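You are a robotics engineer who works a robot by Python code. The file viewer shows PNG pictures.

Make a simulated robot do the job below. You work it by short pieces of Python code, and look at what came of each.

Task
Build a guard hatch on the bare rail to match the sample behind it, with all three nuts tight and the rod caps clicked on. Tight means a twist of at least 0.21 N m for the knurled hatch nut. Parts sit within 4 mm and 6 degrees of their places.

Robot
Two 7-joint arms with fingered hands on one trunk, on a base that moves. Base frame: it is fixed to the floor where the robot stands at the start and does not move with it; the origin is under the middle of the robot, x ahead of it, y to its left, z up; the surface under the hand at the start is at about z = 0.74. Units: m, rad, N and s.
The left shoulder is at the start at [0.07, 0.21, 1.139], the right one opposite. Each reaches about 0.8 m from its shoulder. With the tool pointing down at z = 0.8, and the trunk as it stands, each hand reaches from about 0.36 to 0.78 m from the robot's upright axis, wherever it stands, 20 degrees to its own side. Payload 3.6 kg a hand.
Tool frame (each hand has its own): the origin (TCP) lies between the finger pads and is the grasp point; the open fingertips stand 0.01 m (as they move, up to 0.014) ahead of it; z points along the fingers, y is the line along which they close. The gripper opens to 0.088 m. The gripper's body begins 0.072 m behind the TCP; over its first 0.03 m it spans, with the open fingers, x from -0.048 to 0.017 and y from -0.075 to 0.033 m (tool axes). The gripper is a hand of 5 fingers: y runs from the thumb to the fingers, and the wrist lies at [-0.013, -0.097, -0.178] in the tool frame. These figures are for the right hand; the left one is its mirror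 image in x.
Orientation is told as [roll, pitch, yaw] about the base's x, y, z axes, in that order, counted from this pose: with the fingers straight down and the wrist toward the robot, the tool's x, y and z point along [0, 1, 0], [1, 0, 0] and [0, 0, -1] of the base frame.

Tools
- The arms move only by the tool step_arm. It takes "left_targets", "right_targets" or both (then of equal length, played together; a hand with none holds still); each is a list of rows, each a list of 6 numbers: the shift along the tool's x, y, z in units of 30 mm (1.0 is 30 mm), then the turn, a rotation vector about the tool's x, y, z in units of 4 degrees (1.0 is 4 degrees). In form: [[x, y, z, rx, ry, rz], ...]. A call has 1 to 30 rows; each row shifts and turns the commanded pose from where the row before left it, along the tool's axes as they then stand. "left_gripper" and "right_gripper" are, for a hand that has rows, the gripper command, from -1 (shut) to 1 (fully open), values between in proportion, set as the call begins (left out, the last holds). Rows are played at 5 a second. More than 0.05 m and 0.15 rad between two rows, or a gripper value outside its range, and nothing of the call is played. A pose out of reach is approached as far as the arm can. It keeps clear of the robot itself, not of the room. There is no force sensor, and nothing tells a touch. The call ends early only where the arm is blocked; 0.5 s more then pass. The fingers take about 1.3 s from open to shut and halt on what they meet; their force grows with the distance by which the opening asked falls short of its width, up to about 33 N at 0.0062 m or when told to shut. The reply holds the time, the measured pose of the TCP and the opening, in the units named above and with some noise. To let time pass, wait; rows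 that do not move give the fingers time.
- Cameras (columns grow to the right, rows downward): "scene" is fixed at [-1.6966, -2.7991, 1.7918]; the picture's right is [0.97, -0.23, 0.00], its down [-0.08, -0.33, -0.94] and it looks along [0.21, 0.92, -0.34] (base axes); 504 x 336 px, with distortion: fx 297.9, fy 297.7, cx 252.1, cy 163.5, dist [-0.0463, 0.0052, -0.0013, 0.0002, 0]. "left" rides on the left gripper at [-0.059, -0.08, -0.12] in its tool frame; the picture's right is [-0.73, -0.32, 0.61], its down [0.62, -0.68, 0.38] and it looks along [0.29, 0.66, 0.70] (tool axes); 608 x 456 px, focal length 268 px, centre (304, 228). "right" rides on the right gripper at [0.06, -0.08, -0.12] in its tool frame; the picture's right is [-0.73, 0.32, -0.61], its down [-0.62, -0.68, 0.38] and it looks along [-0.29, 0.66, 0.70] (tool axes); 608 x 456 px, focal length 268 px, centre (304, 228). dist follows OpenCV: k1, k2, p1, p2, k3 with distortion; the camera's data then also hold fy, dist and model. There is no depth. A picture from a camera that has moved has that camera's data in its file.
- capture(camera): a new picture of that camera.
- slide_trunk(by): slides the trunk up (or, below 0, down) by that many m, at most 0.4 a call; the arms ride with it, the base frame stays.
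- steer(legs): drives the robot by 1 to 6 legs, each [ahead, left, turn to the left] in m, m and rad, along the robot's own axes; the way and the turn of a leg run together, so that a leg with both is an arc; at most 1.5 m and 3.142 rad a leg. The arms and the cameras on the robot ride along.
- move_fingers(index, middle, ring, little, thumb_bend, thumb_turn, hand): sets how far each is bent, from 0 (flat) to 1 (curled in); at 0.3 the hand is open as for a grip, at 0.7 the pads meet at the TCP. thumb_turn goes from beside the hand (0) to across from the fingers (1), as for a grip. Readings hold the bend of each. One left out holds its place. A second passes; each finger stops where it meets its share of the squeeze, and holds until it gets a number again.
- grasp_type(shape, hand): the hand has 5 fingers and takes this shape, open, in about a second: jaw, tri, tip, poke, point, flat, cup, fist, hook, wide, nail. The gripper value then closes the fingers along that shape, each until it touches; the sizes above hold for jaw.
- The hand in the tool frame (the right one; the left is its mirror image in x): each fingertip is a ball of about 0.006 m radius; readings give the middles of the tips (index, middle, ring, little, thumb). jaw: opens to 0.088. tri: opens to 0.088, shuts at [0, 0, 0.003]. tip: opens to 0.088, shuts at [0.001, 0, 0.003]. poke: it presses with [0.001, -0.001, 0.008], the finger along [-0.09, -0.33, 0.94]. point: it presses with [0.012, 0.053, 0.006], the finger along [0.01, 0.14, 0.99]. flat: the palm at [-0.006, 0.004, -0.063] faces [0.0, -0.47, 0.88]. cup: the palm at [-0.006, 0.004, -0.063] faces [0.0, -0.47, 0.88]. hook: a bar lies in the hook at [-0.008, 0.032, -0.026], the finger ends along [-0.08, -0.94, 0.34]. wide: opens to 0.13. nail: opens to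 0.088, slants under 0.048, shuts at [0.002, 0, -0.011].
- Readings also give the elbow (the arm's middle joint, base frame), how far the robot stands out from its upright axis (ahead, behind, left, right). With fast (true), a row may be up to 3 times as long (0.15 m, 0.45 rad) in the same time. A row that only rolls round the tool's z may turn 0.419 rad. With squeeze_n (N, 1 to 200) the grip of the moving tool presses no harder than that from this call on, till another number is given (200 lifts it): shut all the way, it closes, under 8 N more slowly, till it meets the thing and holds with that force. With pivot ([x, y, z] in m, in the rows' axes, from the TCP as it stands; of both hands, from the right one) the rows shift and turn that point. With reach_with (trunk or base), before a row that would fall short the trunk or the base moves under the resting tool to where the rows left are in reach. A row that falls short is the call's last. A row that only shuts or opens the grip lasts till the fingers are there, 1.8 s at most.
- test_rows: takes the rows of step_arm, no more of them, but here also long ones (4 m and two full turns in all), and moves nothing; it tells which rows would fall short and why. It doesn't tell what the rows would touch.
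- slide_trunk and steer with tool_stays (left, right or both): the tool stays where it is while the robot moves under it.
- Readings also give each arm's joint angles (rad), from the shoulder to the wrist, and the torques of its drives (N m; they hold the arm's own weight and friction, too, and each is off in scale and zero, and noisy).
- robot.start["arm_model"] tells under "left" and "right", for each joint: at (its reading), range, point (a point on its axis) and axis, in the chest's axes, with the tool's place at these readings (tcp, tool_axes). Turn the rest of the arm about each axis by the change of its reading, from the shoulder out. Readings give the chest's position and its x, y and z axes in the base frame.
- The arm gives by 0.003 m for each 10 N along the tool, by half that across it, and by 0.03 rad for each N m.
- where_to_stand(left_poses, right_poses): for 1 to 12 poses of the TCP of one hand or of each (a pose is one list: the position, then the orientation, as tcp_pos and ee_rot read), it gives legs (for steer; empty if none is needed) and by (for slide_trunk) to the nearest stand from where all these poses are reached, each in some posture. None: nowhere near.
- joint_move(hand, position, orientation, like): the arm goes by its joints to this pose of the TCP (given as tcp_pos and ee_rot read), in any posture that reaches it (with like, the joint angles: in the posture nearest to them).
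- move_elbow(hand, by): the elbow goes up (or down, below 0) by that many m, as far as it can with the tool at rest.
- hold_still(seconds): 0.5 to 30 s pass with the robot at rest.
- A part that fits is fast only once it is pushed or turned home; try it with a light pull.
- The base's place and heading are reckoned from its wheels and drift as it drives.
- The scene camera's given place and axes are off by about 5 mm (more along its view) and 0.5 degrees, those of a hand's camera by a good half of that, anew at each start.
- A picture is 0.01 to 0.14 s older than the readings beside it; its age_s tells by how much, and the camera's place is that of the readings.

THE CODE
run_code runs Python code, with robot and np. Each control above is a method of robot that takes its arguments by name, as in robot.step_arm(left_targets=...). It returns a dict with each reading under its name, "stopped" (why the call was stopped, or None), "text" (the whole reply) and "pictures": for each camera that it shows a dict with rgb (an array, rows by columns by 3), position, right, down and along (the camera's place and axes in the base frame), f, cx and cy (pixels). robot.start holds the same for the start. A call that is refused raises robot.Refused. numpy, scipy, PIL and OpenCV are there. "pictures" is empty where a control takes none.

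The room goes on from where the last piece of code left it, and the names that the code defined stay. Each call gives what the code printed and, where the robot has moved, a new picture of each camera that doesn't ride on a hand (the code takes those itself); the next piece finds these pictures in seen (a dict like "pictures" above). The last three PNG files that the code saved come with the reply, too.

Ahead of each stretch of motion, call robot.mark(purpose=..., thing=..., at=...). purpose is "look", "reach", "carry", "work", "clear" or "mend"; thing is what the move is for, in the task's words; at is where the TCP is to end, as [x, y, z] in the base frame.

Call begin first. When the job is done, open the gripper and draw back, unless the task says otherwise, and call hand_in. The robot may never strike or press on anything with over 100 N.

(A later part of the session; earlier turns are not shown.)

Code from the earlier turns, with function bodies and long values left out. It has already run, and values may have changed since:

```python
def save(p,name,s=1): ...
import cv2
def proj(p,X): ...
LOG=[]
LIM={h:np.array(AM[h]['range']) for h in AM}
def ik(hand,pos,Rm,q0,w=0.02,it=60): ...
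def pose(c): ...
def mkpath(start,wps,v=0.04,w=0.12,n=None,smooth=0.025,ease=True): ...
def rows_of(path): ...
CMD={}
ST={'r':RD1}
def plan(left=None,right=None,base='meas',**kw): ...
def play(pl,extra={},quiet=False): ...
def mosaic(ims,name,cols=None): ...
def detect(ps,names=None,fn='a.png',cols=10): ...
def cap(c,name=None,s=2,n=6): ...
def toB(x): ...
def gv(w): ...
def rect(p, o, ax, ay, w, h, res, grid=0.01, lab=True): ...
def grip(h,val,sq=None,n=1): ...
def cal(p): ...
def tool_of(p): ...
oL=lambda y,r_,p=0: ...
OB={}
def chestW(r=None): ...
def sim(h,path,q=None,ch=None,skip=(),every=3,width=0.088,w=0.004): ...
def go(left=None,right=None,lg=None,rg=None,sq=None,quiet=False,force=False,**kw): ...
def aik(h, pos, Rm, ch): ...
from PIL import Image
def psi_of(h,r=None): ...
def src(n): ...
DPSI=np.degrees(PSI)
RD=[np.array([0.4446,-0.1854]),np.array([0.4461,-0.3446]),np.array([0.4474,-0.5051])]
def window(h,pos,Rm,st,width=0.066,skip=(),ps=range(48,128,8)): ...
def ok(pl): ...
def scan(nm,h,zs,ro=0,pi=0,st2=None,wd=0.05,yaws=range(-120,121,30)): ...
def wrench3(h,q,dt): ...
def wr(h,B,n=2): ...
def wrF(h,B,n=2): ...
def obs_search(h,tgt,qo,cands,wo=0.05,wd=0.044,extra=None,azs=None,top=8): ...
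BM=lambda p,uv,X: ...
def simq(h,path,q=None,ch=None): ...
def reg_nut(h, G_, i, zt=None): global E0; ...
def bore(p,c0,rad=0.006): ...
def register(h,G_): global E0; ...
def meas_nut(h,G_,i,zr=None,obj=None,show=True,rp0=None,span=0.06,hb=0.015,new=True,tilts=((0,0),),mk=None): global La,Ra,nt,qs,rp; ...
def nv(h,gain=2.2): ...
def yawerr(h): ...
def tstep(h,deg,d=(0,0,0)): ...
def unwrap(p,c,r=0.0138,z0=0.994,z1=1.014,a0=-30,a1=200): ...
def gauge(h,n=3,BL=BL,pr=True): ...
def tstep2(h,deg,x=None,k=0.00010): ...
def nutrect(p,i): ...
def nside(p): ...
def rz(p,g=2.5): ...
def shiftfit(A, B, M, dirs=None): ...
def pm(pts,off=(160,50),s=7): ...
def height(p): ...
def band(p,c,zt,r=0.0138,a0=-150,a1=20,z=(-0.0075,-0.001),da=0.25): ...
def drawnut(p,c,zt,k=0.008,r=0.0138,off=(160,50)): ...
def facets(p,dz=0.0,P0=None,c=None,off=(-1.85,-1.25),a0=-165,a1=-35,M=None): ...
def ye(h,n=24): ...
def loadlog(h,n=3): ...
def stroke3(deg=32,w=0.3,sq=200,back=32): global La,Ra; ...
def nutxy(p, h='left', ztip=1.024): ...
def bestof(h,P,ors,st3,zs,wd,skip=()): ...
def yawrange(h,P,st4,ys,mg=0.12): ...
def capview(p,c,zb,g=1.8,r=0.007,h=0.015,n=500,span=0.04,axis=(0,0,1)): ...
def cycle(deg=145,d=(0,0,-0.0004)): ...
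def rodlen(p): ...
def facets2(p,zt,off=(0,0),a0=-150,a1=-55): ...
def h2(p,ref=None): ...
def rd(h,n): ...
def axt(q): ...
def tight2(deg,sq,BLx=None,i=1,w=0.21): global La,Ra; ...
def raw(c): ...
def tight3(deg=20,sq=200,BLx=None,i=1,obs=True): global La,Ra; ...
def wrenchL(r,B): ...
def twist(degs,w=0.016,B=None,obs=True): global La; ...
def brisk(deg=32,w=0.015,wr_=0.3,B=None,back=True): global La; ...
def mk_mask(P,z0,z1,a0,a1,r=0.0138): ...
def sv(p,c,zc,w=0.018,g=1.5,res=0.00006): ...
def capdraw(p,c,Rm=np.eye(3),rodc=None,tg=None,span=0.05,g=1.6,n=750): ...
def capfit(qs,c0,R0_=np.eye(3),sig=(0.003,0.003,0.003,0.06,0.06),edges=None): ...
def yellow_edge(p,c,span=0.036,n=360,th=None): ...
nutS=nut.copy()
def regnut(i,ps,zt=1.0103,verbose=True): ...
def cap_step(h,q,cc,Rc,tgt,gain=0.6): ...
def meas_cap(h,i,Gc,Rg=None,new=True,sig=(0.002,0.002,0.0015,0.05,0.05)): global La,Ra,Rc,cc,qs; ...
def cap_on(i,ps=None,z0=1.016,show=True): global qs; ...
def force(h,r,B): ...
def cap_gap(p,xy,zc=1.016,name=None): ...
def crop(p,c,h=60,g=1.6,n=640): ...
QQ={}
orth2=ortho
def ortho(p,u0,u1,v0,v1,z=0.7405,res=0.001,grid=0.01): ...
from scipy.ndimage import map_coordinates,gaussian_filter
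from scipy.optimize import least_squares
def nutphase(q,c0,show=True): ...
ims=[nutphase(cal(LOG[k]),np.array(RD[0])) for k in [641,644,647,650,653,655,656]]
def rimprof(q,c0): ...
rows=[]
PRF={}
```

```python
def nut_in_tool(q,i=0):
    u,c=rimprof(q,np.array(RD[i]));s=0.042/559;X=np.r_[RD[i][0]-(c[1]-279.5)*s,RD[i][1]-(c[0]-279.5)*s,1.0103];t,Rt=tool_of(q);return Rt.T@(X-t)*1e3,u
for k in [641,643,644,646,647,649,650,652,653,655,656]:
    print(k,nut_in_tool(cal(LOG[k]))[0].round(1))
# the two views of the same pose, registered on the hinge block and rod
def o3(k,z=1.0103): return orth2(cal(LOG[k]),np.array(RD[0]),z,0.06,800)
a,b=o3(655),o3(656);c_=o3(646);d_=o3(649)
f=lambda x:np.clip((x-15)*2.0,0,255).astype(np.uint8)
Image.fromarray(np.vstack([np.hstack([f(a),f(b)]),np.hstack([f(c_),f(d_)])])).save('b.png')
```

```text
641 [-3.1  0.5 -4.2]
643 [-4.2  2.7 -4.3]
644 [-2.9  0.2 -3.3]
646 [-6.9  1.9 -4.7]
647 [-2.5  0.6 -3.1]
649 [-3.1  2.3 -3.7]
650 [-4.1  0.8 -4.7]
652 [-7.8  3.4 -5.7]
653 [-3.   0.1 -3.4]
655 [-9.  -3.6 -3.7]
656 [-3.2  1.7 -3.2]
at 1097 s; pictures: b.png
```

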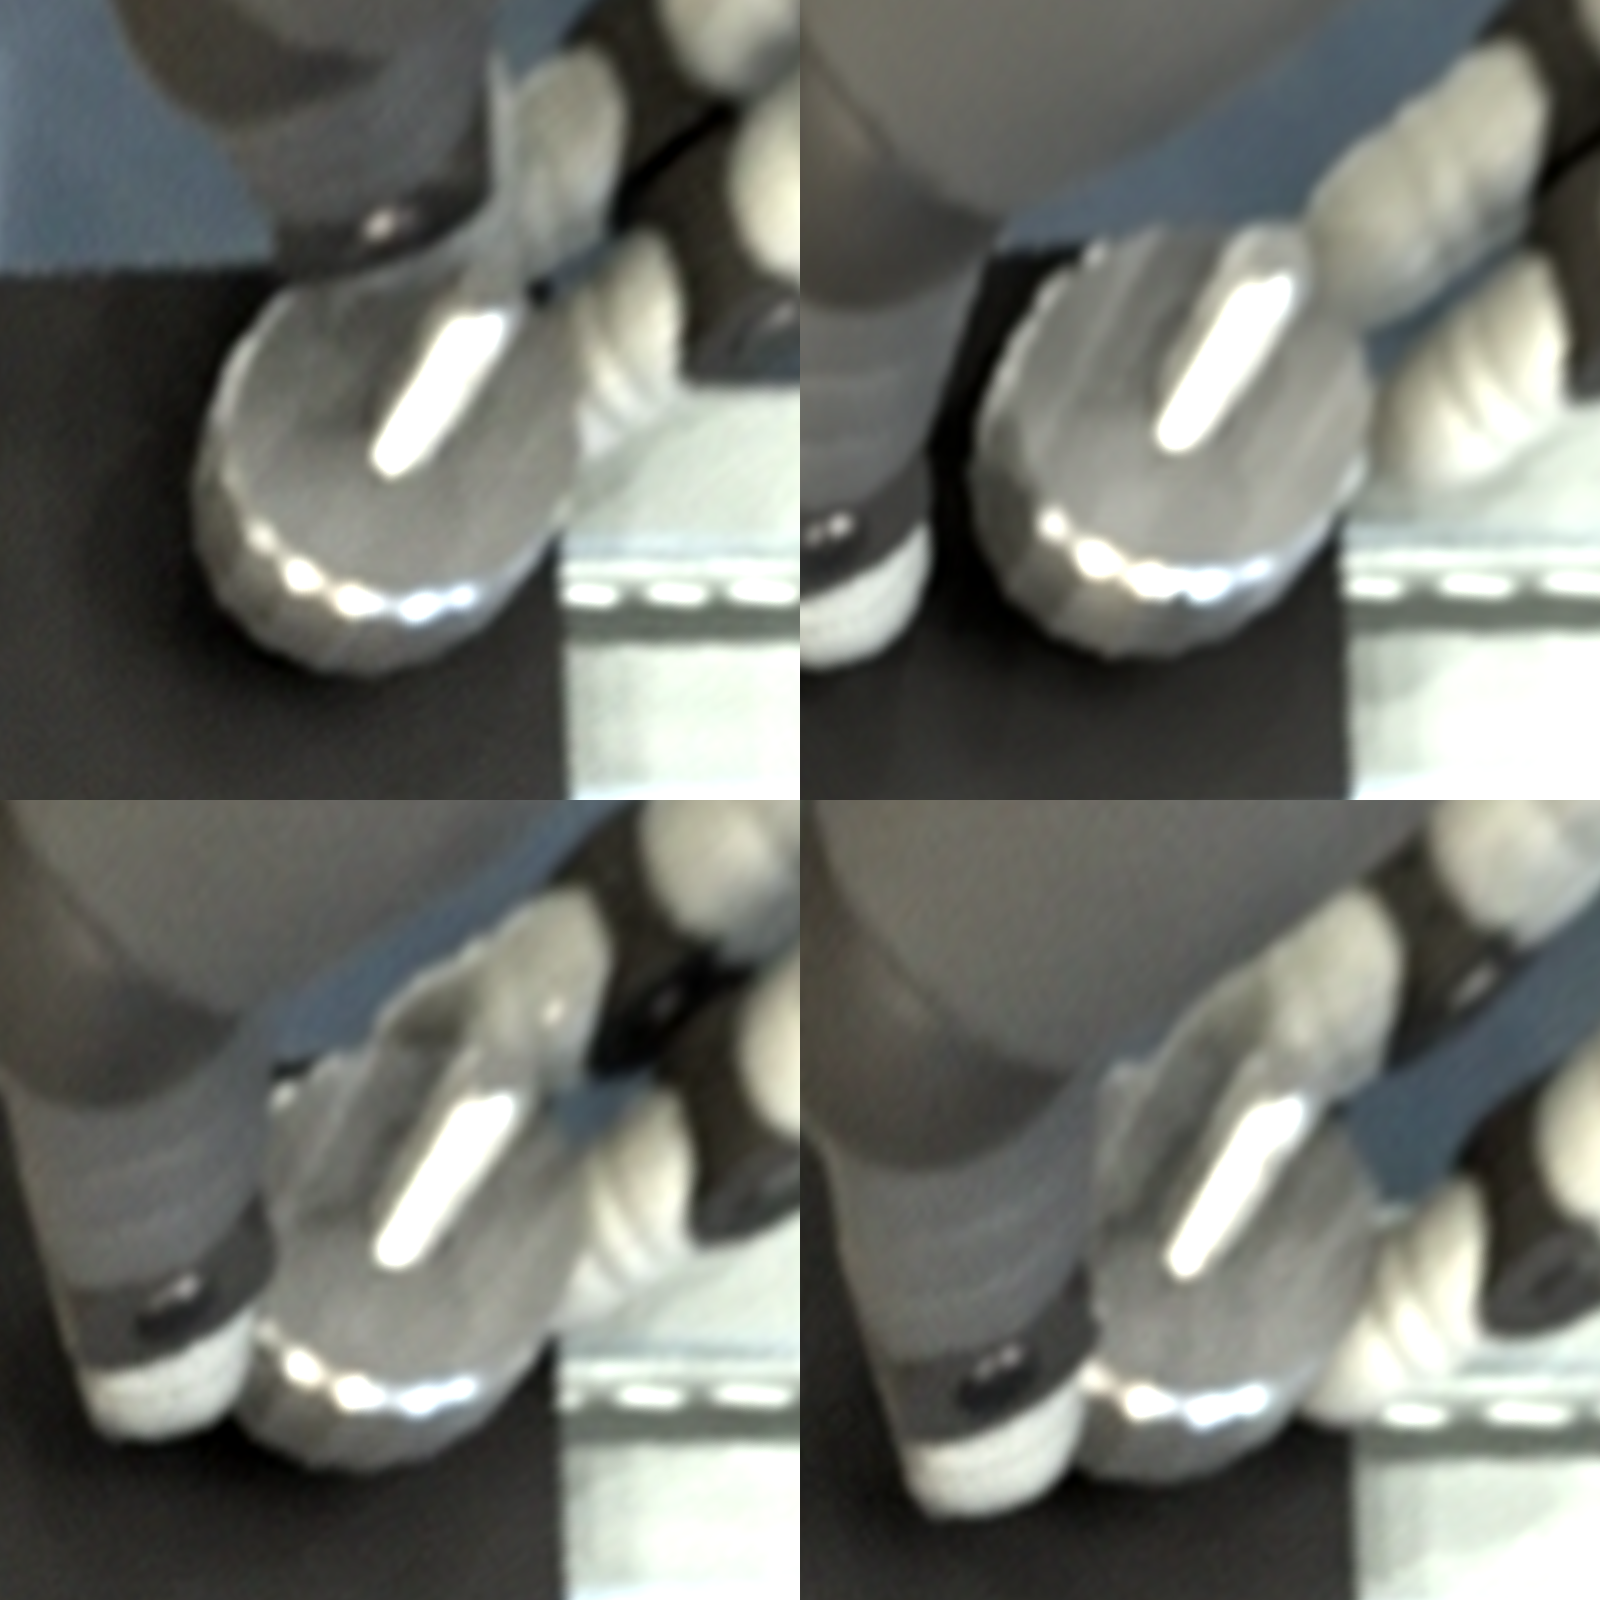

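```python
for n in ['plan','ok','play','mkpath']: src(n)
print(psi_of('left'),psi_of('right'))
for k in ['rack','other','plate','hatch']: print(k,OB[k][0].round(3),(2*OB[k][1]).round(3))
scan('capC','left',[1.36,1.33,1.30,1.26],yaws=range(-75,31,15),wd=0.03)
for y in (-45,-55,-65): 
    print('rod2',y,end=' ');window('left',np.r_[RD[1],1.03],oL(y,0),(0.131,-0.314,1.40,0),0.03,skip=('rod2','nut2'))
    print('rod1',y,end=' ');window('left',np.r_[RD[0],1.03],oL(y,0),(0.131,-0.314,1.40,0),0.03,skip=('rod1','nut1'))
```

```text
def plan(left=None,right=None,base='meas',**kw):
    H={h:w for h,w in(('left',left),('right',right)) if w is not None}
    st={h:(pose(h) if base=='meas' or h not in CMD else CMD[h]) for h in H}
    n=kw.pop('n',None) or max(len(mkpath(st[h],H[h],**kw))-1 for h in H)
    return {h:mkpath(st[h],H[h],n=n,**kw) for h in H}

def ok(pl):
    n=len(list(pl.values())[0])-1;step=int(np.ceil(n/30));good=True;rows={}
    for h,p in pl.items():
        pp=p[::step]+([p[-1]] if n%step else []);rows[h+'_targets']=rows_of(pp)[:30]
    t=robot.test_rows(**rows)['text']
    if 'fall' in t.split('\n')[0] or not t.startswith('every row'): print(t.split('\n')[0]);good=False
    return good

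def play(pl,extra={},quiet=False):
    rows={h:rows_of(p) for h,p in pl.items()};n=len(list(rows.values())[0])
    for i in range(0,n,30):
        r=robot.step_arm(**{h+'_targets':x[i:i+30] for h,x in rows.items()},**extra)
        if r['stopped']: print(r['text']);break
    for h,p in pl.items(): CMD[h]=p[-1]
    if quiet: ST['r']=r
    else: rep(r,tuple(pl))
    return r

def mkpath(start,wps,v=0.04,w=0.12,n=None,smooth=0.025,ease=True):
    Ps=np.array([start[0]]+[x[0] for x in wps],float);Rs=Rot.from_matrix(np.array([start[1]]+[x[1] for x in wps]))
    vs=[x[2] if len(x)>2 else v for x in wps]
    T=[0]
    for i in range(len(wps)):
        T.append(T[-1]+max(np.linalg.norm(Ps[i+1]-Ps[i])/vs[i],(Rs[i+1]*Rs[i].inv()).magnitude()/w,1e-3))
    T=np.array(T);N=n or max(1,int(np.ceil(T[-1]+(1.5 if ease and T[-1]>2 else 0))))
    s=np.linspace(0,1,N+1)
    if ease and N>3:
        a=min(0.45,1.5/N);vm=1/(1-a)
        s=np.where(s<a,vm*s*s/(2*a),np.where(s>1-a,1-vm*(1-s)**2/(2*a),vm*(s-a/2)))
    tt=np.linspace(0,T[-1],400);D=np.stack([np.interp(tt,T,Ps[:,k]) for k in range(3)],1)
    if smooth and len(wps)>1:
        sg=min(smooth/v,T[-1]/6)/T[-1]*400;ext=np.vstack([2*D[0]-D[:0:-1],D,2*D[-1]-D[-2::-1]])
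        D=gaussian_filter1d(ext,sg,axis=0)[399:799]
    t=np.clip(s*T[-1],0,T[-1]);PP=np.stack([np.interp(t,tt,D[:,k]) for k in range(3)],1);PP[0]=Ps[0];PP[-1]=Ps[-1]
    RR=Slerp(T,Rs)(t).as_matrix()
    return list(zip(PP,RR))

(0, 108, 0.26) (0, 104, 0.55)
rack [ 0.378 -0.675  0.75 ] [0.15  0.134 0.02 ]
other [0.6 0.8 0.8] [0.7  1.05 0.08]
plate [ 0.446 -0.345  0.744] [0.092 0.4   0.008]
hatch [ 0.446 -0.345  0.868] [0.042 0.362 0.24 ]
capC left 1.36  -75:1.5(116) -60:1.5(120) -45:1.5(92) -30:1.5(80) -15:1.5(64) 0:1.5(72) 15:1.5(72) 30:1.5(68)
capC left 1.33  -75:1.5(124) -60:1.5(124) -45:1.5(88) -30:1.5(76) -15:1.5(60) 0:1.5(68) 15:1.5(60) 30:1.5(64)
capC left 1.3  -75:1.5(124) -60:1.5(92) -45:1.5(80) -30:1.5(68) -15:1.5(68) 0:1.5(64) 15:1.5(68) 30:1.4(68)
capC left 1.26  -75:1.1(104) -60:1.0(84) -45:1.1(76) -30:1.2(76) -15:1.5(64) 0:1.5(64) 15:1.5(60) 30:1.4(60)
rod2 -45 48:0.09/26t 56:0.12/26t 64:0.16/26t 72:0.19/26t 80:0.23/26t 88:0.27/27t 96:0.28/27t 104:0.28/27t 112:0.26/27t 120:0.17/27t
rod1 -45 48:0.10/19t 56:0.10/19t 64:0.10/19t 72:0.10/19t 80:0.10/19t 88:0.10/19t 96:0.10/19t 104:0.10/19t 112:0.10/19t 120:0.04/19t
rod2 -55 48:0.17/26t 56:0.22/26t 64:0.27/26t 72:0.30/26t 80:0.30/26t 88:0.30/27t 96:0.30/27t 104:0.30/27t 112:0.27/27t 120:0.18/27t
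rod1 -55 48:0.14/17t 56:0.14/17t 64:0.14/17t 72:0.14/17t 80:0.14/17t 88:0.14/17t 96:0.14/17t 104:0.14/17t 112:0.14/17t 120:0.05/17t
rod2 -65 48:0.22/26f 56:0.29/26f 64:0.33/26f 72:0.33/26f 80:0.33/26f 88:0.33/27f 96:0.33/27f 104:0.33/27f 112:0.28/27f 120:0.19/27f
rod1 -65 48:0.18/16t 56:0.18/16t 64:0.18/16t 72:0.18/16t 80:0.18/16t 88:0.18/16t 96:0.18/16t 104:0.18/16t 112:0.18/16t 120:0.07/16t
at 1097 s; pictures: none, as the robot has not moved
```

```python
C=np.array([0.2928,0.1169])
for z in (1.40,1.38,1.36):
    for y in (-45,-55,-65):
        print(z,y,end=' ');window('left',np.r_[C,0.753],oL(y,0),(0.131,-0.314,z,0),0.03,ps=range(72,136,8))
p0=CMD['left'][0]
wps=[(np.r_[p0[:2],1.05],oL(-67,0),0.02),(np.array([0.42,-0.13,1.075]),oL(-65,0)),(np.array([0.32,0.07,0.98]),oL(-58,0)),(np.r_[C,0.86],oL(-55,0)),(np.r_[C,0.80],oL(-55,0),0.025)]
pl=plan(left=wps,base='cmd',v=0.04);print(len(pl['left']),ok(pl));sim('left',pl['left'],skip=('rod1','nut1'),width=0.037,every=2)
```

```text
1.4 -45 72:0.39/77w 80:0.46/77w 88:0.52/77w 96:0.59/77w 104:0.65/77w 112:0.63/77w 120:0.45/77w 128:0.25/77w
1.4 -55 72:0.31/70w 80:0.38/70w 88:0.44/70w 96:0.50/70w 104:0.56/70w 112:0.61/70w 120:0.50/70w 128:0.33/70w
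1.4 -65 72:0.24/66w 80:0.30/66w 88:0.36/66w 96:0.42/66w 104:0.48/66w 112:0.53/66w 120:0.56/66w 128:0.39/66w
1.38 -45 72:0.37/77w 80:0.45/77w 88:0.52/77w 96:0.57/77w 104:0.56/77w 112:0.57/77w 120:0.51/77w 128:0.31/77w
1.38 -55 72:0.29/70w 80:0.36/70w 88:0.43/70w 96:0.50/70w 104:0.57/70w 112:0.63/70w 120:0.56/70w 128:0.38/70w
1.38 -65 72:0.21/66w 80:0.28/66w 88:0.35/66w 96:0.42/66w 104:0.49/66w 112:0.55/66w 120:0.61/66w 128:0.44/66w
1.36 -45 72:0.35/77w 80:0.43/77w 88:0.51/77w 96:0.50/77w 104:0.48/77w 112:0.48/77w 120:0.49/77w 128:0.36/77w
1.36 -55 72:0.26/70w 80:0.34/70w 88:0.42/70w 96:0.50/70w 104:0.53/70w 112:0.54/70w 120:0.55/70w 128:0.42/70w
1.36 -65 72:0.19/66w 80:0.26/66w 88:0.34/66w 96:0.42/66w 104:0.49/66w 112:0.56/66w 120:0.63/66w 128:0.48/66w
19 True
0 [ 0.448 -0.182  1.004] q [ 1.26  1.06 -2.1   2.24  0.57 -0.47  0.47] err 0.000 elbow [0.36 0.15 1.33] (-0.0, 'f_black', 'fing')
2 [ 0.448 -0.182  1.028] q [ 1.27  1.1  -2.04  2.3   0.68 -0.53  0.38] err 0.000 elbow [0.35 0.16 1.34] (0.009, 'f_pin', 'thumb')
4 [ 0.434 -0.156  1.061] q [ 1.31  1.28 -2.    2.42  0.84 -0.57  0.21] err 0.000 elbow [0.31 0.19 1.36] (0.038, 'f_pin', 'thumb')
6 [ 0.402 -0.094  1.058] q [ 1.23  1.56 -2.    2.45  1.02 -0.47 -0.13] err 0.000 elbow [0.22 0.21 1.38] (0.039, 'f_pin', 'fing')
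8 [ 0.371 -0.032  1.028] q [ 1.05  1.72 -1.96  2.34  1.36 -0.3  -0.64] err 0.000 elbow [0.17 0.21 1.4 ] (0.081, 'f_black', 'fing')
10 [0.34  0.031 0.999] q [ 1.06  1.81 -2.1   2.17  2.16 -0.25 -1.55] err 0.000 elbow [0.15 0.2  1.41] (0.144, 'f_black', 'fing')
12 [0.315 0.079 0.953] q [ 1.44  1.84 -2.54  1.93  2.54 -0.35 -2.03] err 0.000 elbow [0.13 0.2  1.38] (0.199, 'f_black', 'fing')
14 [0.299 0.107 0.886] q [ 1.54  1.86 -2.57  1.83  2.83 -0.36 -2.36] err 0.099 elbow [0.13 0.2  1.38] (0.171, 'other', 'thumb')
16 [0.293 0.117 0.83 ] q [ 1.75  1.91 -2.57  1.73  2.86 -0.4  -2.5 ] err 0.234 elbow [0.12 0.19 1.36] (0.163, 'other', 'thumb')
18 [0.293 0.117 0.8  ] q [ 1.9   1.95 -2.57  1.65  2.86 -0.43 -2.55] err 0.317 elbow [0.11 0.19 1.35] (0.175, 'other', 'thumb')
worst [((-0.0, 'fing', 0), 'f_black'), ((0.004, 'thumb', 0), 'f_pin'), ((0.009, 'fing', 0), 'hatch'), ((0.108, 'fing', 0), 'f_blue')]
at 1097 s; pictures: scene
```

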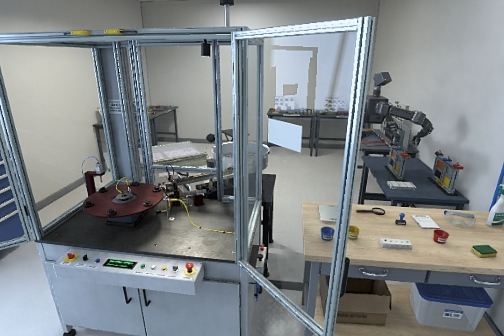

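```python
cp_,cR=chestW()
def qat(h,p,Rm,psi,ch=None):
    c_,R_=ch or chestW();o=aik(h,R_.T@(np.array(p)-c_),R_.T@Rm,np.zeros(3));Q,M,E,Wc=o;k=np.abs(DPSI-psi).argmin();return Q[0,k],M[0,k]
for y in (-55,-30,-10,10,30):
    for psi in (88,104):
        q,m=qat('left',np.r_[C,0.753],oL(y,0),psi);print(y,psi,q.round(2),round(m,2))
for ye in (-20,0,15):
    wps=[(np.r_[p0[:2],1.055],oL(-65,0),0.02),(np.array([0.43,-0.12,1.07]),oL(-52,0)),(np.array([0.34,0.07,0.97]),oL(ye-10,0)),(np.r_[C,0.86],oL(ye,0)),(np.r_[C,0.80],oL(ye,0),0.025)]
    pl=plan(left=wps,base='cmd',v=0.04);print(ye,len(pl['left']),ok(pl));sim('left',pl['left'],skip=('rod1','nut1'),width=0.037,every=3)
```

```text
-55 88 [-0.43  0.58  0.13  0.92  1.76 -0.97 -2.19] 0.44
-55 104 [-0.43  0.7  -0.12  0.92  2.04 -0.85 -2.24] 0.56
-30 88 [-0.55  0.48  0.25  1.06  1.81 -0.73 -1.92] 0.6
-30 104 [-0.57  0.61  0.02  1.06  2.12 -0.6  -2.01] 0.58
-10 88 [-0.62  0.39  0.29  1.17  1.78 -0.51 -1.66] 0.53
-10 104 [-0.65  0.54  0.07  1.17  2.15 -0.36 -1.8 ] 0.5
10 88 [-0.66  0.32  0.29  1.27  1.57 -0.26 -1.2 ] 0.49
10 104 [-0.69  0.48  0.07  1.27  1.98 -0.09 -1.4 ] 0.46
30 88 [-0.68  0.29  0.23  1.35  0.04 -0.16  0.59] 0.47
30 104 [-0.7   0.45  0.02  1.35 -0.67 -0.22  1.53] 0.45
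-20 19 True
0 [ 0.448 -0.182  1.004] q [ 1.26  1.06 -2.1   2.24  0.57 -0.47  0.47] err 0.000 elbow [0.36 0.15 1.33] (-0.0, 'f_black', 'fing')
3 [ 0.447 -0.179  1.046] q [ 1.27  1.15 -1.99  2.36  0.72 -0.58  0.37] err 0.000 elbow [0.34 0.17 1.34] (0.024, 'f_pin', 'thumb')
6 [ 0.42  -0.1    1.058] q [ 1.1   1.51 -1.88  2.48  0.6  -0.54  0.46] err 0.000 elbow [0.23 0.2  1.37] (0.035, 'f_pin', 'fing')
9 [ 0.376 -0.006  1.01 ] q [ 0.98  1.74 -2.02  2.32  0.11 -0.22  0.83] err 0.000 elbow [0.17 0.21 1.4 ] (0.098, 'f_black', 'fing')
12 [0.332 0.077 0.95 ] q [ 1.57  1.94 -2.57  2.05 -0.36 -0.    1.18] err 0.060 elbow [0.1  0.19 1.38] (0.196, 'f_black', 'fing')
15 [0.295 0.115 0.856] q [ 1.88  2.21 -2.57  1.8  -0.41  0.13  1.07] err 0.215 elbow [0.04 0.16 1.33] (0.149, 'other', 'thumb')
18 [0.293 0.117 0.8  ] q [ 2.09  2.38 -2.57  1.61 -0.8   0.26  1.28] err 0.257 elbow [0.03 0.12 1.28] (0.114, 'other', 'thumb')
worst [((-0.0, 'fing', 0), 'f_black'), ((0.004, 'thumb', 0), 'f_pin'), ((0.009, 'fing', 0), 'hatch'), ((0.108, 'fing', 0), 'f_blue')]
0 19 True
0 [ 0.448 -0.182  1.004] q [ 1.26  1.06 -2.1   2.24  0.57 -0.47  0.47] err 0.000 elbow [0.36 0.15 1.33] (-0.0, 'f_black', 'fing')
3 [ 0.447 -0.178  1.047] q [ 1.27  1.15 -1.99  2.36  0.73 -0.58  0.37] err 0.000 elbow [0.34 0.17 1.35] (0.024, 'f_pin', 'thumb')
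6 [ 0.419 -0.098  1.058] q [ 1.08  1.52 -1.87  2.49  0.53 -0.55  0.55] err 0.000 elbow [0.23 0.2  1.37] (0.035, 'f_pin', 'fing')
9 [ 0.376 -0.007  1.01 ] q [ 0.91  1.72 -2.01  2.38 -0.25 -0.4   1.32] err 0.000 elbow [0.18 0.21 1.4 ] (0.099, 'f_black', 'fing')
12 [0.333 0.076 0.952] q [ 0.92  1.7  -2.28  2.13 -0.94 -0.53  2.19] err 0.000 elbow [0.17 0.21 1.4 ] (0.194, 'f_black', 'fing')
15 [0.295 0.115 0.857] q [ 0.52  1.37 -2.17  1.74 -1.12 -0.81  2.67] err 0.000 elbow [0.23 0.2  1.32] (0.139, 'other', 'kn')
18 [0.293 0.117 0.8  ] q [ 0.26  1.2  -1.92  1.48 -1.18 -0.79  2.78] err 0.000 elbow [0.22 0.18 1.27] (0.105, 'table', 'th')
worst [((-0.0, 'fing', 0), 'f_black'), ((0.004, 'thumb', 0), 'f_pin'), ((0.009, 'fing', 0), 'hatch'), ((0.105, 'th', 18), 'table')]
15 21 True
0 [ 0.448 -0.182  1.004] q [ 1.26  1.06 -2.1   2.24  0.57 -0.47  0.47] err 0.000 elbow [0.36 0.15 1.33] (-0.0, 'f_black', 'fing')
3 [ 0.447 -0.178  1.047] q [ 1.27  1.15 -1.99  2.36  0.73 -0.58  0.37] err 0.000 elbow [0.34 0.17 1.35] (0.024, 'f_pin', 'thumb')
6 [ 0.422 -0.103  1.06 ] q [ 1.08  1.5  -1.86  2.5   0.52 -0.57  0.58] err 0.000 elbow [0.24 0.2  1.37] (0.036, 'f_pin', 'fing')
9 [ 0.389 -0.034  1.025] q [ 0.86  1.66 -1.9   2.45 -0.12 -0.53  1.25] err 0.000 elbow [0.19 0.21 1.39] (0.074, 'f_black', 'fing')
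12 [0.357 0.034 0.989] q [ 0.74  1.71 -2.01  2.33 -0.58 -0.64  1.89] err 0.000 elbow [0.18 0.21 1.4 ] (0.148, 'f_black', 'fing')
15 [0.319 0.09  0.922] q [ 0.55  1.55 -2.04  2.07 -0.81 -0.82  2.4 ] err 0.000 elbow [0.2  0.21 1.37] (0.184, 'other', 'fing')
18 [0.293 0.117 0.831] q [ 0.26  1.28 -1.9   1.68 -0.9  -0.89  2.69] err 0.000 elbow [0.22 0.19 1.29] (0.123, 'other', 'kn')
20 [0.293 0.117 0.8  ] q [ 0.15  1.19 -1.77  1.54 -0.93 -0.85  2.72] err 0.000 elbow [0.21 0.17 1.26] (0.105, 'table', 'th')
worst [((-0.0, 'fing', 0), 'f_black'), ((0.004, 'thumb', 0), 'f_pin'), ((0.009, 'fing', 0), 'hatch'), ((0.105, 'th', 20), 'table')]
at 1097 s; pictures: scene
```

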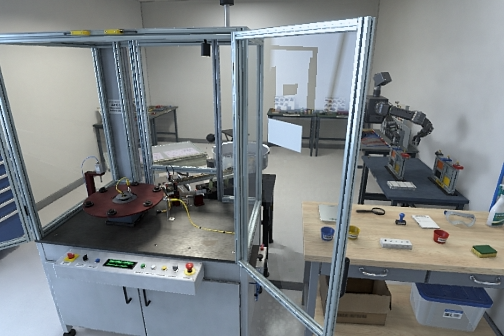

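```python
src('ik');print(LIM)
t=robot.test_rows(left_targets=rows_of(pl['left']));print({k:v for k,v in t.items() if k not in('pictures',) and 'left' not in k and 'right' not in k}) 
def evalp(h,path,q0,ch=None):
    c_,R_=ch or chestW();q=q0.copy();Q=[q];E=[];MG=[]
    for p,Rm in path[1:]:
        q,err,mg,pts=ik(h,R_.T@(p-c_),R_.T@Rm,q,w=0.004,it=12);Q.append(q);E.append(err);MG.append(mg)
    Q=np.array(Q);return q,'err %.3f mg %.2f min|q6| %.2f dq %.2f'%(max(E),min(MG),np.abs(Q[:,5]).min(),np.abs(np.diff(Q,axis=0)).max()),Q
for psi in (108,84,64):
    q0,m=qat('left',p0,oL(-67,0),psi)
    for ye in (-55,-30,-10,10):
        wps=[(np.r_[p0[:2],1.055],oL(-67,0),0.02),(np.array([0.43,-0.12,1.07]),oL(-67+(ye+67)*0.2,0)),(np.array([0.34,0.07,0.97]),oL(ye-(ye+67)*0.2,0)),(np.r_[C,0.86],oL(ye,0)),(np.r_[C,0.753],oL(ye,0),0.025)]
        path=mkpath(CMD['left'],wps,v=0.04);q,s,Q=evalp('left',path,q0);print(psi,ye,q.round(2),s)
```

```text
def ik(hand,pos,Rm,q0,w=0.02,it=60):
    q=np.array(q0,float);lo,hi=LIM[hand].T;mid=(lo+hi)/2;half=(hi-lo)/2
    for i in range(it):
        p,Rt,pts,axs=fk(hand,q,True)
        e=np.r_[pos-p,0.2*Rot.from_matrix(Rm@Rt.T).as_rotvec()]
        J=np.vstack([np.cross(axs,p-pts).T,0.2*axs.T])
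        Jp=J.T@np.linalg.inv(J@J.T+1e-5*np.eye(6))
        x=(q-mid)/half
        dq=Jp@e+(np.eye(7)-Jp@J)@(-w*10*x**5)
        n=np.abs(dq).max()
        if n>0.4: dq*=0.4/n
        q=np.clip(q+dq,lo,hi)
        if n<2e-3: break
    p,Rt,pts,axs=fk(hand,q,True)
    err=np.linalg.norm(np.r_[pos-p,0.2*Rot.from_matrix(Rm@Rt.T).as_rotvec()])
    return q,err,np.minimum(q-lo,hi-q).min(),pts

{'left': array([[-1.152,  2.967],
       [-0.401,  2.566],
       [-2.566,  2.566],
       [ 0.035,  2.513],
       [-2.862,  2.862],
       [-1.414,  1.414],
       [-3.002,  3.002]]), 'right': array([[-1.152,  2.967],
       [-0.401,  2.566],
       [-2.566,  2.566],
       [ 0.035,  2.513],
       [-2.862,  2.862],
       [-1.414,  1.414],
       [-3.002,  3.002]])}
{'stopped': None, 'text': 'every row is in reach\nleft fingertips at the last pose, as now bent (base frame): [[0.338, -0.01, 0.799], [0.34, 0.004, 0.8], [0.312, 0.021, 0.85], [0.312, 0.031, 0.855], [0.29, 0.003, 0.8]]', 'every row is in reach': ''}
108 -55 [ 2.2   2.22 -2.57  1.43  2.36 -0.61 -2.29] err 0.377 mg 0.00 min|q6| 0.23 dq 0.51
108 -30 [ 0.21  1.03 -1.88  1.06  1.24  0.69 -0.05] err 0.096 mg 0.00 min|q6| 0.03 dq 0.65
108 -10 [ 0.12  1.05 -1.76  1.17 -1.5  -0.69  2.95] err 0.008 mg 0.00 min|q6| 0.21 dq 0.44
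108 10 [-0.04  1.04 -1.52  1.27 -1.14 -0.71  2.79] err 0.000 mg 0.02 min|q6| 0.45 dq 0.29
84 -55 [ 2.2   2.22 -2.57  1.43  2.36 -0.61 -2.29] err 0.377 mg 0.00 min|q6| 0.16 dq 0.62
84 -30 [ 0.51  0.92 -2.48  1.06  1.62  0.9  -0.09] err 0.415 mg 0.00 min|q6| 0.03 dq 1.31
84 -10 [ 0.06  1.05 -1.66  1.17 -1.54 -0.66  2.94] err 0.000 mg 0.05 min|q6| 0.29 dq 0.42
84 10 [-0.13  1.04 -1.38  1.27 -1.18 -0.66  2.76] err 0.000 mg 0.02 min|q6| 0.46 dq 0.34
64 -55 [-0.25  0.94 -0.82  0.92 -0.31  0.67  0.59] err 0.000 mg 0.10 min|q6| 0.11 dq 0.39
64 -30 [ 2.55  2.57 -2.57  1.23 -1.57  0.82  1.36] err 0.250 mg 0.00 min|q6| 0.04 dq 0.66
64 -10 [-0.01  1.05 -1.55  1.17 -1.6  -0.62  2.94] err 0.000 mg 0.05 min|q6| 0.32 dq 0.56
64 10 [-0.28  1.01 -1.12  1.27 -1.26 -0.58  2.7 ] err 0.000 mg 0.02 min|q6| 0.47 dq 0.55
at 1097 s; pictures: scene
```

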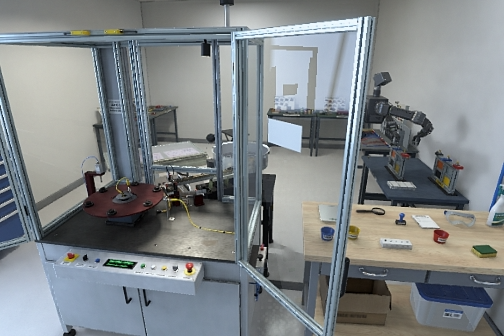

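```python
q0=np.array(ST['r']['left_joint angles'])
def pathC(ye,a,b,z_end=0.80,f1=0.15,f2=0.7):
    return [(np.r_[p0[:2],1.052],oL(-67,0),0.02),(np.array(a),oL(-67+(ye+67)*f1,0)),(np.array(b),oL(-67+(ye+67)*f2,0)),(np.r_[C+[0.004,0],0.86],oL(ye-3,0)),(np.r_[C,z_end],oL(ye,0),0.025)]
for ye in (15,25,35):
  for a,b in (((0.47,-0.11,1.06),(0.45,0.06,0.96)),((0.48,-0.11,1.06),(0.48,0.08,0.95)),((0.46,-0.10,1.055),(0.42,0.03,0.92))):
    path=mkpath(CMD['left'],pathC(ye,a,b,0.753),v=0.04);q,s,Q=evalp('left',path,q0)
    back=mkpath(path[-1],[(np.r_[C,0.83],oL(ye,0)),(np.array(b),oL(-60+(ye+60)*0.7,0)),(np.array([a[0],a[1],1.07]),oL(-45,0)),(np.array([0.45,-0.25,1.08]),oL(-57,0)),(np.r_[RD[1],1.07],oL(-60,0)),(np.r_[RD[1],1.04],oL(-60,0))],v=0.04);q2_,s2,Q2=evalp('left',back,q)
    print(ye,a,b,len(path),q.round(2),s,'| back',q2_.round(2),s2)
```

```text
15 (0.47, -0.11, 1.06) (0.45, 0.06, 0.96) 23 [-0.13  1.03 -1.37  1.29 -1.08 -0.69  2.73] err 0.000 mg 0.16 min|q6| 0.39 dq 0.26 | back [ 0.65  0.54 -1.36  2.22  0.47 -1.18  0.49] err 0.000 mg 0.06 min|q6| 0.45 dq 0.26
15 (0.48, -0.11, 1.06) (0.48, 0.08, 0.95) 23 [-0.17  1.03 -1.31  1.29 -1.09 -0.67  2.71] err 0.000 mg 0.17 min|q6| 0.33 dq 0.29 | back [ 0.67  0.55 -1.39  2.22  0.47 -1.17  0.51] err 0.000 mg 0.07 min|q6| 0.38 dq 0.27
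15 (0.46, -0.1, 1.055) (0.42, 0.03, 0.92) 22 [-0.18  1.03 -1.3   1.29 -1.1  -0.67  2.71] err 0.000 mg 0.15 min|q6| 0.42 dq 0.30 | back [ 0.67  0.55 -1.38  2.22  0.47 -1.18  0.5 ] err 0.000 mg 0.05 min|q6| 0.51 dq 0.27
25 (0.47, -0.11, 1.06) (0.45, 0.06, 0.96) 24 [-0.17  1.02 -1.31  1.33 -0.9  -0.74  2.67] err 0.000 mg 0.16 min|q6| 0.46 dq 0.22 | back [ 0.64  0.54 -1.35  2.22  0.47 -1.19  0.48] err 0.000 mg 0.06 min|q6| 0.54 dq 0.23
25 (0.48, -0.11, 1.06) (0.48, 0.08, 0.95) 24 [-0.19  1.01 -1.27  1.33 -0.9  -0.73  2.66] err 0.000 mg 0.17 min|q6| 0.41 dq 0.23 | back [ 0.67  0.55 -1.38  2.22  0.47 -1.18  0.5 ] err 0.000 mg 0.07 min|q6| 0.48 dq 0.22
25 (0.46, -0.1, 1.055) (0.42, 0.03, 0.92) 23 [-0.2   1.01 -1.25  1.33 -0.91 -0.73  2.65] err 0.000 mg 0.15 min|q6| 0.46 dq 0.27 | back [ 0.66  0.55 -1.37  2.22  0.47 -1.18  0.5 ] err 0.000 mg 0.05 min|q6| 0.56 dq 0.24
35 (0.47, -0.11, 1.06) (0.45, 0.06, 0.96) 25 [-0.19  1.   -1.25  1.37 -0.73 -0.8   2.63] err 0.000 mg 0.15 min|q6| 0.47 dq 0.20 | back [ 0.63  0.54 -1.34  2.22  0.46 -1.19  0.47] err 0.000 mg 0.06 min|q6| 0.60 dq 0.22
35 (0.48, -0.11, 1.06) (0.48, 0.08, 0.95) 25 [-0.2   1.   -1.23  1.37 -0.73 -0.8   2.62] err 0.000 mg 0.17 min|q6| 0.47 dq 0.20 | back [ 0.66  0.55 -1.37  2.22  0.47 -1.18  0.5 ] err 0.000 mg 0.07 min|q6| 0.56 dq 0.19
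35 (0.46, -0.1, 1.055) (0.42, 0.03, 0.92) 24 [-0.22  0.99 -1.2   1.37 -0.74 -0.79  2.61] err 0.000 mg 0.15 min|q6| 0.47 dq 0.25 | back [ 0.65  0.54 -1.36  2.22  0.47 -1.18  0.49] err 0.000 mg 0.05 min|q6| 0.60 dq 0.23
at 1097 s; pictures: none, as the robot has not moved
```

```python
robot.mark(purpose='reach',thing='rod cap',at=toB(np.r_[C,0.753]))
wps=pathC(25,(0.47,-0.11,1.06),(0.45,0.06,0.96),0.795);wps[0]=(np.r_[p0[:2],1.058],oL(-67,0),0.018)
pl=plan(left=wps,base='cmd',v=0.04);sim('left',pl['left'],skip=('rod1','nut1'),width=0.037,every=0);print([np.round(x[0],3).tolist() for x in pl['left'][:7]])
if ok(pl):
    r=play(pl);La=cap('left',n=8);save(La,'a.png',2);print(psi_of('left'))
    o=detect([La],['capC'],'b.png');print(o)
```

```text
worst [((-0.0, 'fing', 0), 'f_black'), ((0.004, 'thumb', 0), 'f_pin'), ((0.009, 'fing', 0), 'hatch'), ((0.1, 'th', 22), 'table')]
[[0.448, -0.182, 1.004], [0.448, -0.182, 1.01], [0.448, -0.182, 1.026], [0.448, -0.181, 1.043], [0.452, -0.17, 1.055], [0.46, -0.143, 1.059], [0.467, -0.112, 1.056]]
left [0.292 0.117 0.796]  err mm [-0.8  0.4  1.4] deg [ 0.08  0.04 -0.09] w 0.0377 q [ 0.35  1.14 -2.05  1.57 -0.73 -0.98  2.81] tq [ 0.7  9.9  0.3  0.1  0.1 -0.8 -0.1]
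t 1101.6 stopped None chest [ 0.129 -0.314  1.4  ]
(0, -168, 0.19)
{('capC', 658): array([345.109, 297.778])}
at 1102 s; pictures: scene, a.png, b.png
```

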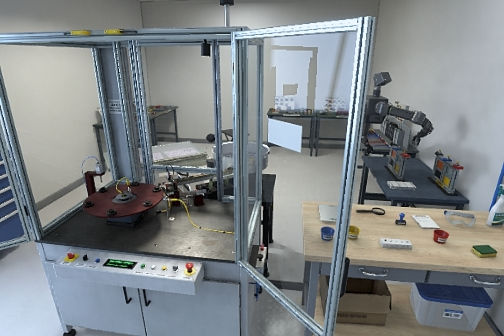

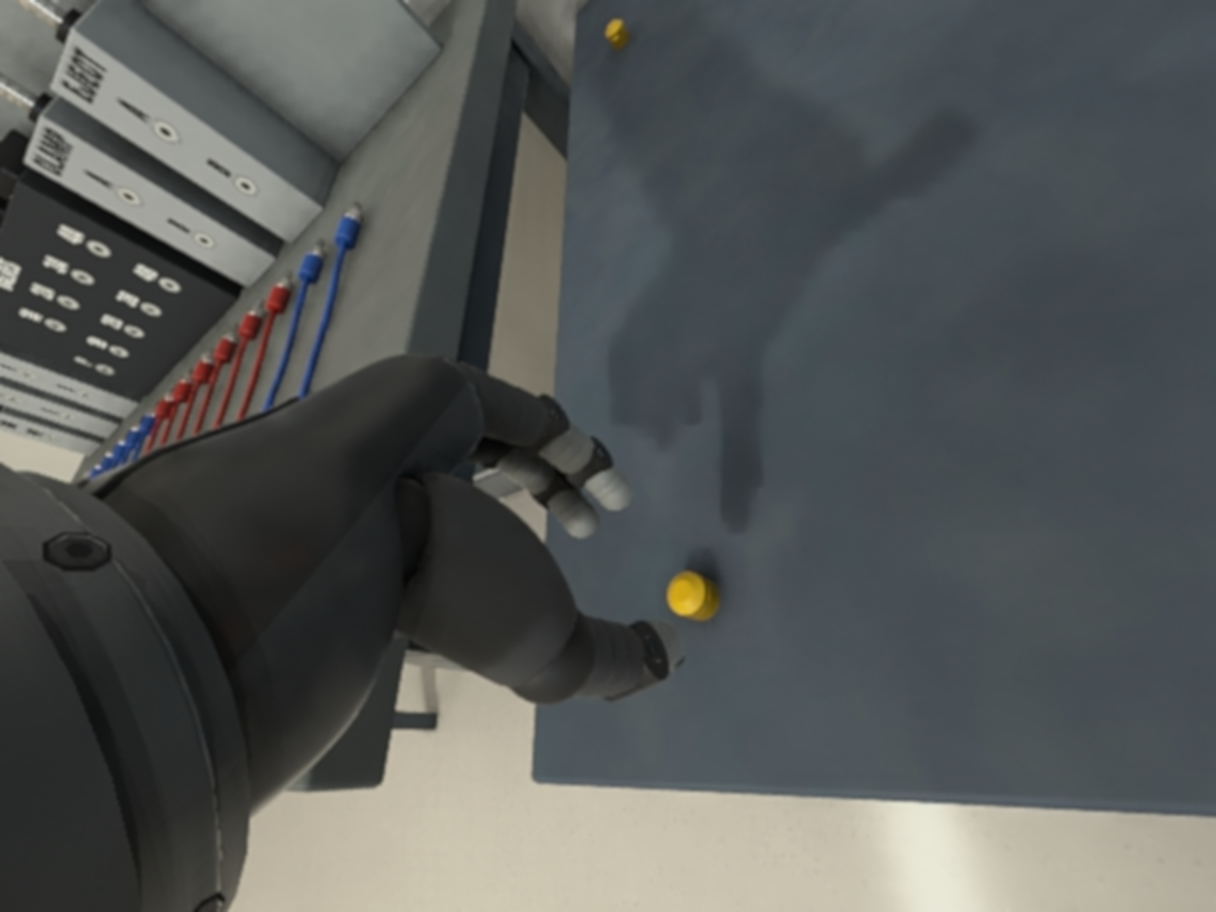

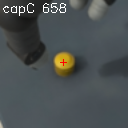

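```python
c,Rm,ims=capfit([La],np.r_[C,0.7405],np.eye(3),sig=(0.004,0.004,0.00005,0.001,0.001));print(c,(c[:2]-C)*1e3)
mosaic([ims[0],capdraw(La,c,Rm,n=720)],'b.png')
path=mkpath(CMD['left'],[(np.r_[C,0.753],oL(25,0))],v=0.015);print(evalp('left',path,np.array(ST['r']['left_joint angles']))[:2])
```

```text
[0.294 0.12  0.741] [1.087 3.144]
(array([-0.044,  1.032, -1.493,  1.34 , -0.853, -0.793,  2.724]), 'err 0.000 mg 0.23 min|q6| 0.79 dq 0.15')
at 1102 s; pictures: b.png
```

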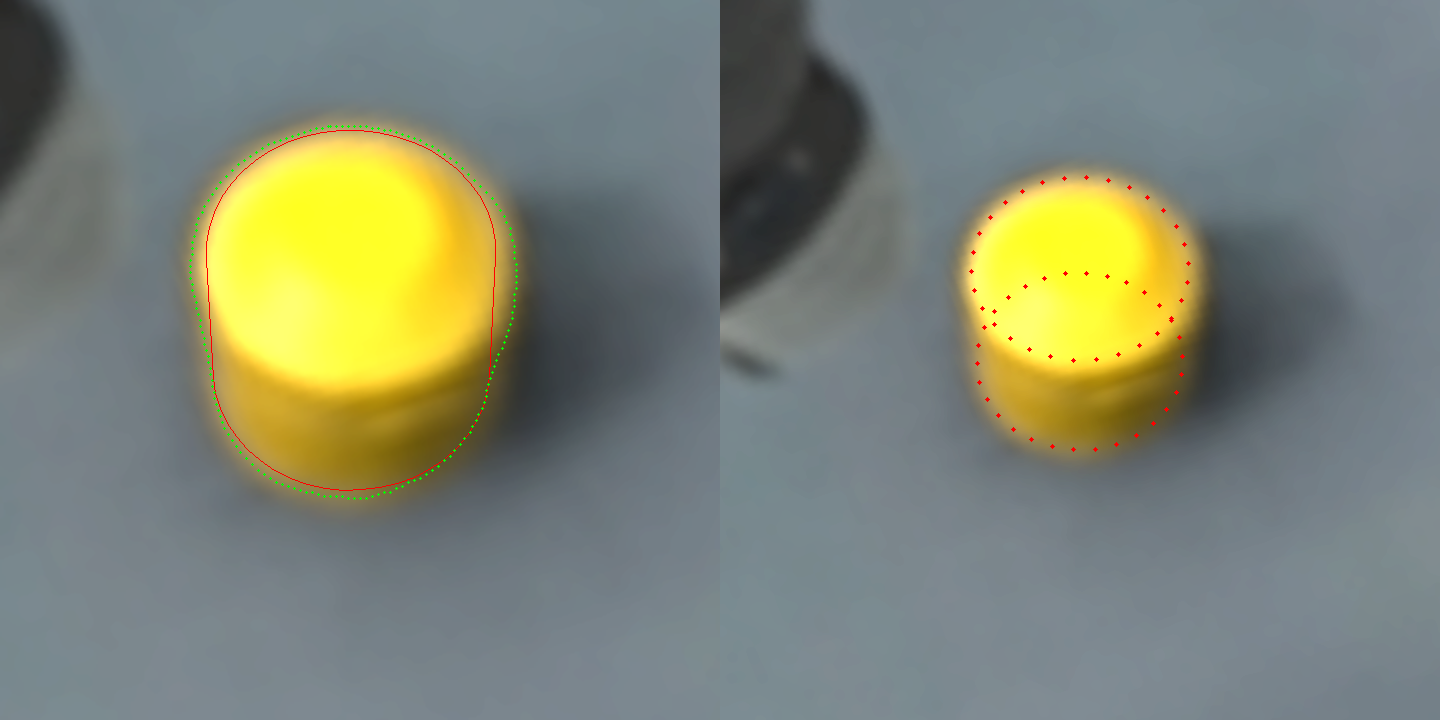

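```python
Cc=c.copy();Rg_=oL(25,0);tg=np.r_[Cc[:2],0.753]-Rg_@np.array([0.0013,0,0])
robot.mark(purpose='reach',thing='rod cap',at=toB(tg))
r=go(left=[(np.r_[tg[:2],0.775],Rg_),(tg,Rg_,0.008)],base='cmd',v=0.012,lg=gv(0.029),smooth=0.008)
La=cap('left',n=8);c,Rm,ims=capfit([La],Cc,np.eye(3),sig=(0.004,0.004,0.00005,0.001,0.001));t,Rt=tool_of(La);print(c,'in tool',(Rt.T@(c-t)*1e3).round(1),r['left_fingertips'])
mosaic([ims[0],capdraw(La,c,Rm,n=720,span=0.07)],'b.png')
```

```text
left [0.293 0.12  0.755]  err mm [-1.8  1.1  2.3] deg [ 0.13  0.21 -0.19] w 0.0286 q [ 0.26  1.02 -1.97  1.35 -0.76 -0.91  2.88] tq [ 0.7  9.3  0.2 -0.2  0.2 -0.7 -0.1]
t 1103.2 stopped None chest [ 0.129 -0.314  1.4  ]
[0.293 0.12  0.741] in tool [-0.1  0.4 14.8] [[-0.0067, 0.0203, 0.0027], [0.0072, 0.0212, 0.0041], [0.0218, -0.006, -0.0476], [0.0309, -0.0069, -0.0516], [0.0005, -0.0213, 0.003]]
at 1103 s; pictures: scene, b.png
```

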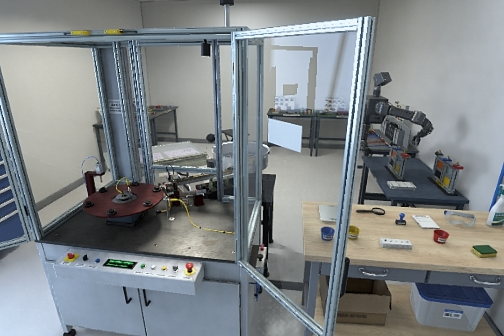

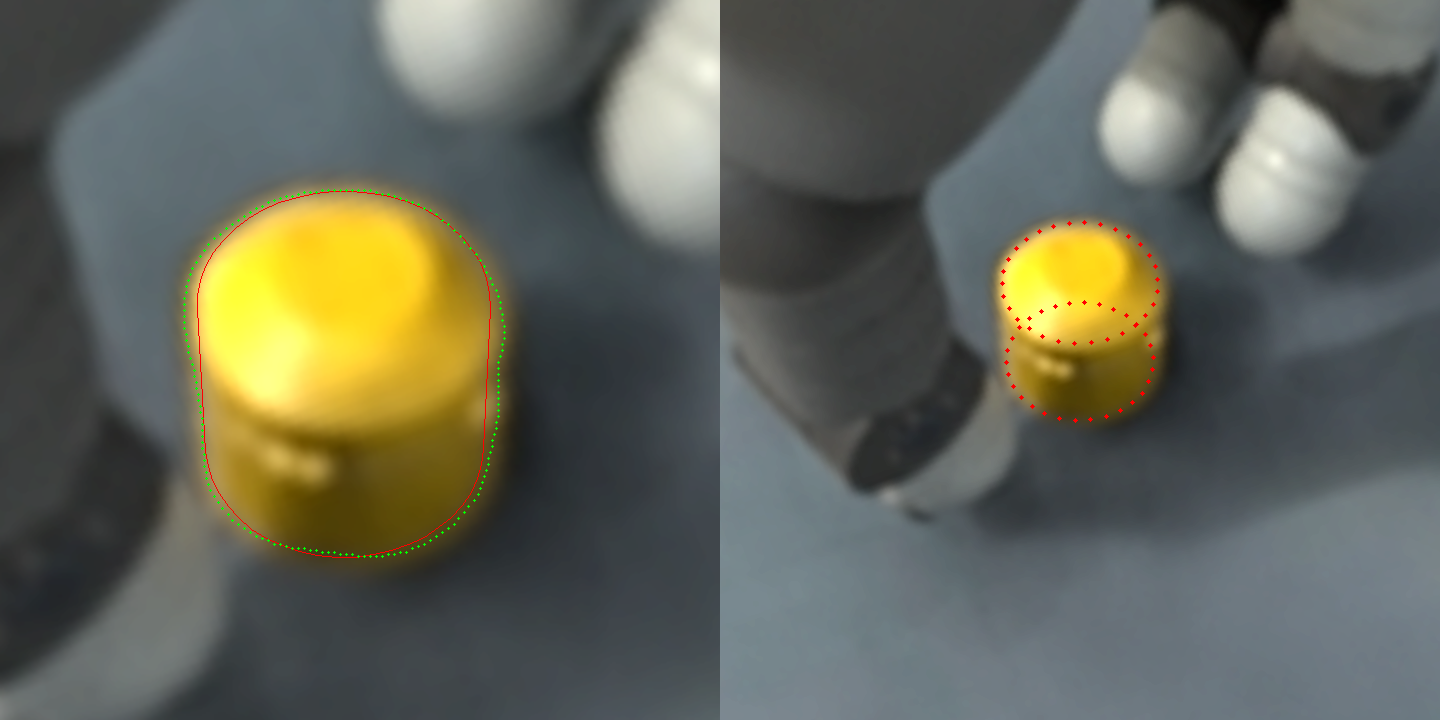

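```python
p1,R1_=CMD['left'];p1=p1+R1_@np.array([-0.001,0,0.0027])
r=go(left=[(p1,R1_)],base='cmd',v=0.004)
t,Rt=pose('left');print('tcp z',t[2])
if t[2]<0.7542:
    r=grip('left',-1,sq=5);La=cap('left',n=8)
    c,Rm,ims=capfit([La],c,np.eye(3),sig=(0.003,0.003,0.0003,0.02,0.02));t,Rt=tool_of(La);print(c,'in tool',(Rt.T@(c-t)*1e3).round(1),np.degrees(Rm[:2,2]))
    mosaic([ims[0],capdraw(La,c,Rm,n=720,span=0.07)],'b.png')
```

```text
left [0.293 0.118 0.753]  err mm [-2.   0.1  2.8] deg [ 0.16  0.22 -0.25] w 0.0286 q [ 0.26  1.01 -1.97  1.34 -0.76 -0.91  2.88] tq [ 0.7  9.6  0.4 -0.1  0.1 -0.6 -0.1]
t 1103.8 stopped None chest [ 0.129 -0.314  1.4  ]
tcp z 0.753085164474411
left [0.293 0.118 0.753]  err mm [-2.   0.   2.7] deg [ 0.15  0.23 -0.24] w 0.0076 q [ 0.26  1.01 -1.97  1.34 -0.76 -0.91  2.88] tq [ 0.9  9.3  0.2 -0.1  0.1 -0.7 -0.1]
t 1105.2 stopped None chest [ 0.129 -0.314  1.4  ]
[[-0.0067, 0.0089, 0.0029], [0.008, 0.0099, 0.0045], [0.0207, -0.006, -0.0486], [0.0313, -0.007, -0.0532], [0.0005, -0.0127, 0.003]] [0.68, 0.67, 0.96, 0.97, 0.65, 1.0]
[0.293 0.118 0.741] in tool [ 0.1  0.1 12.4] [-0.765  0.518]
at 1105 s; pictures: scene, b.png
```

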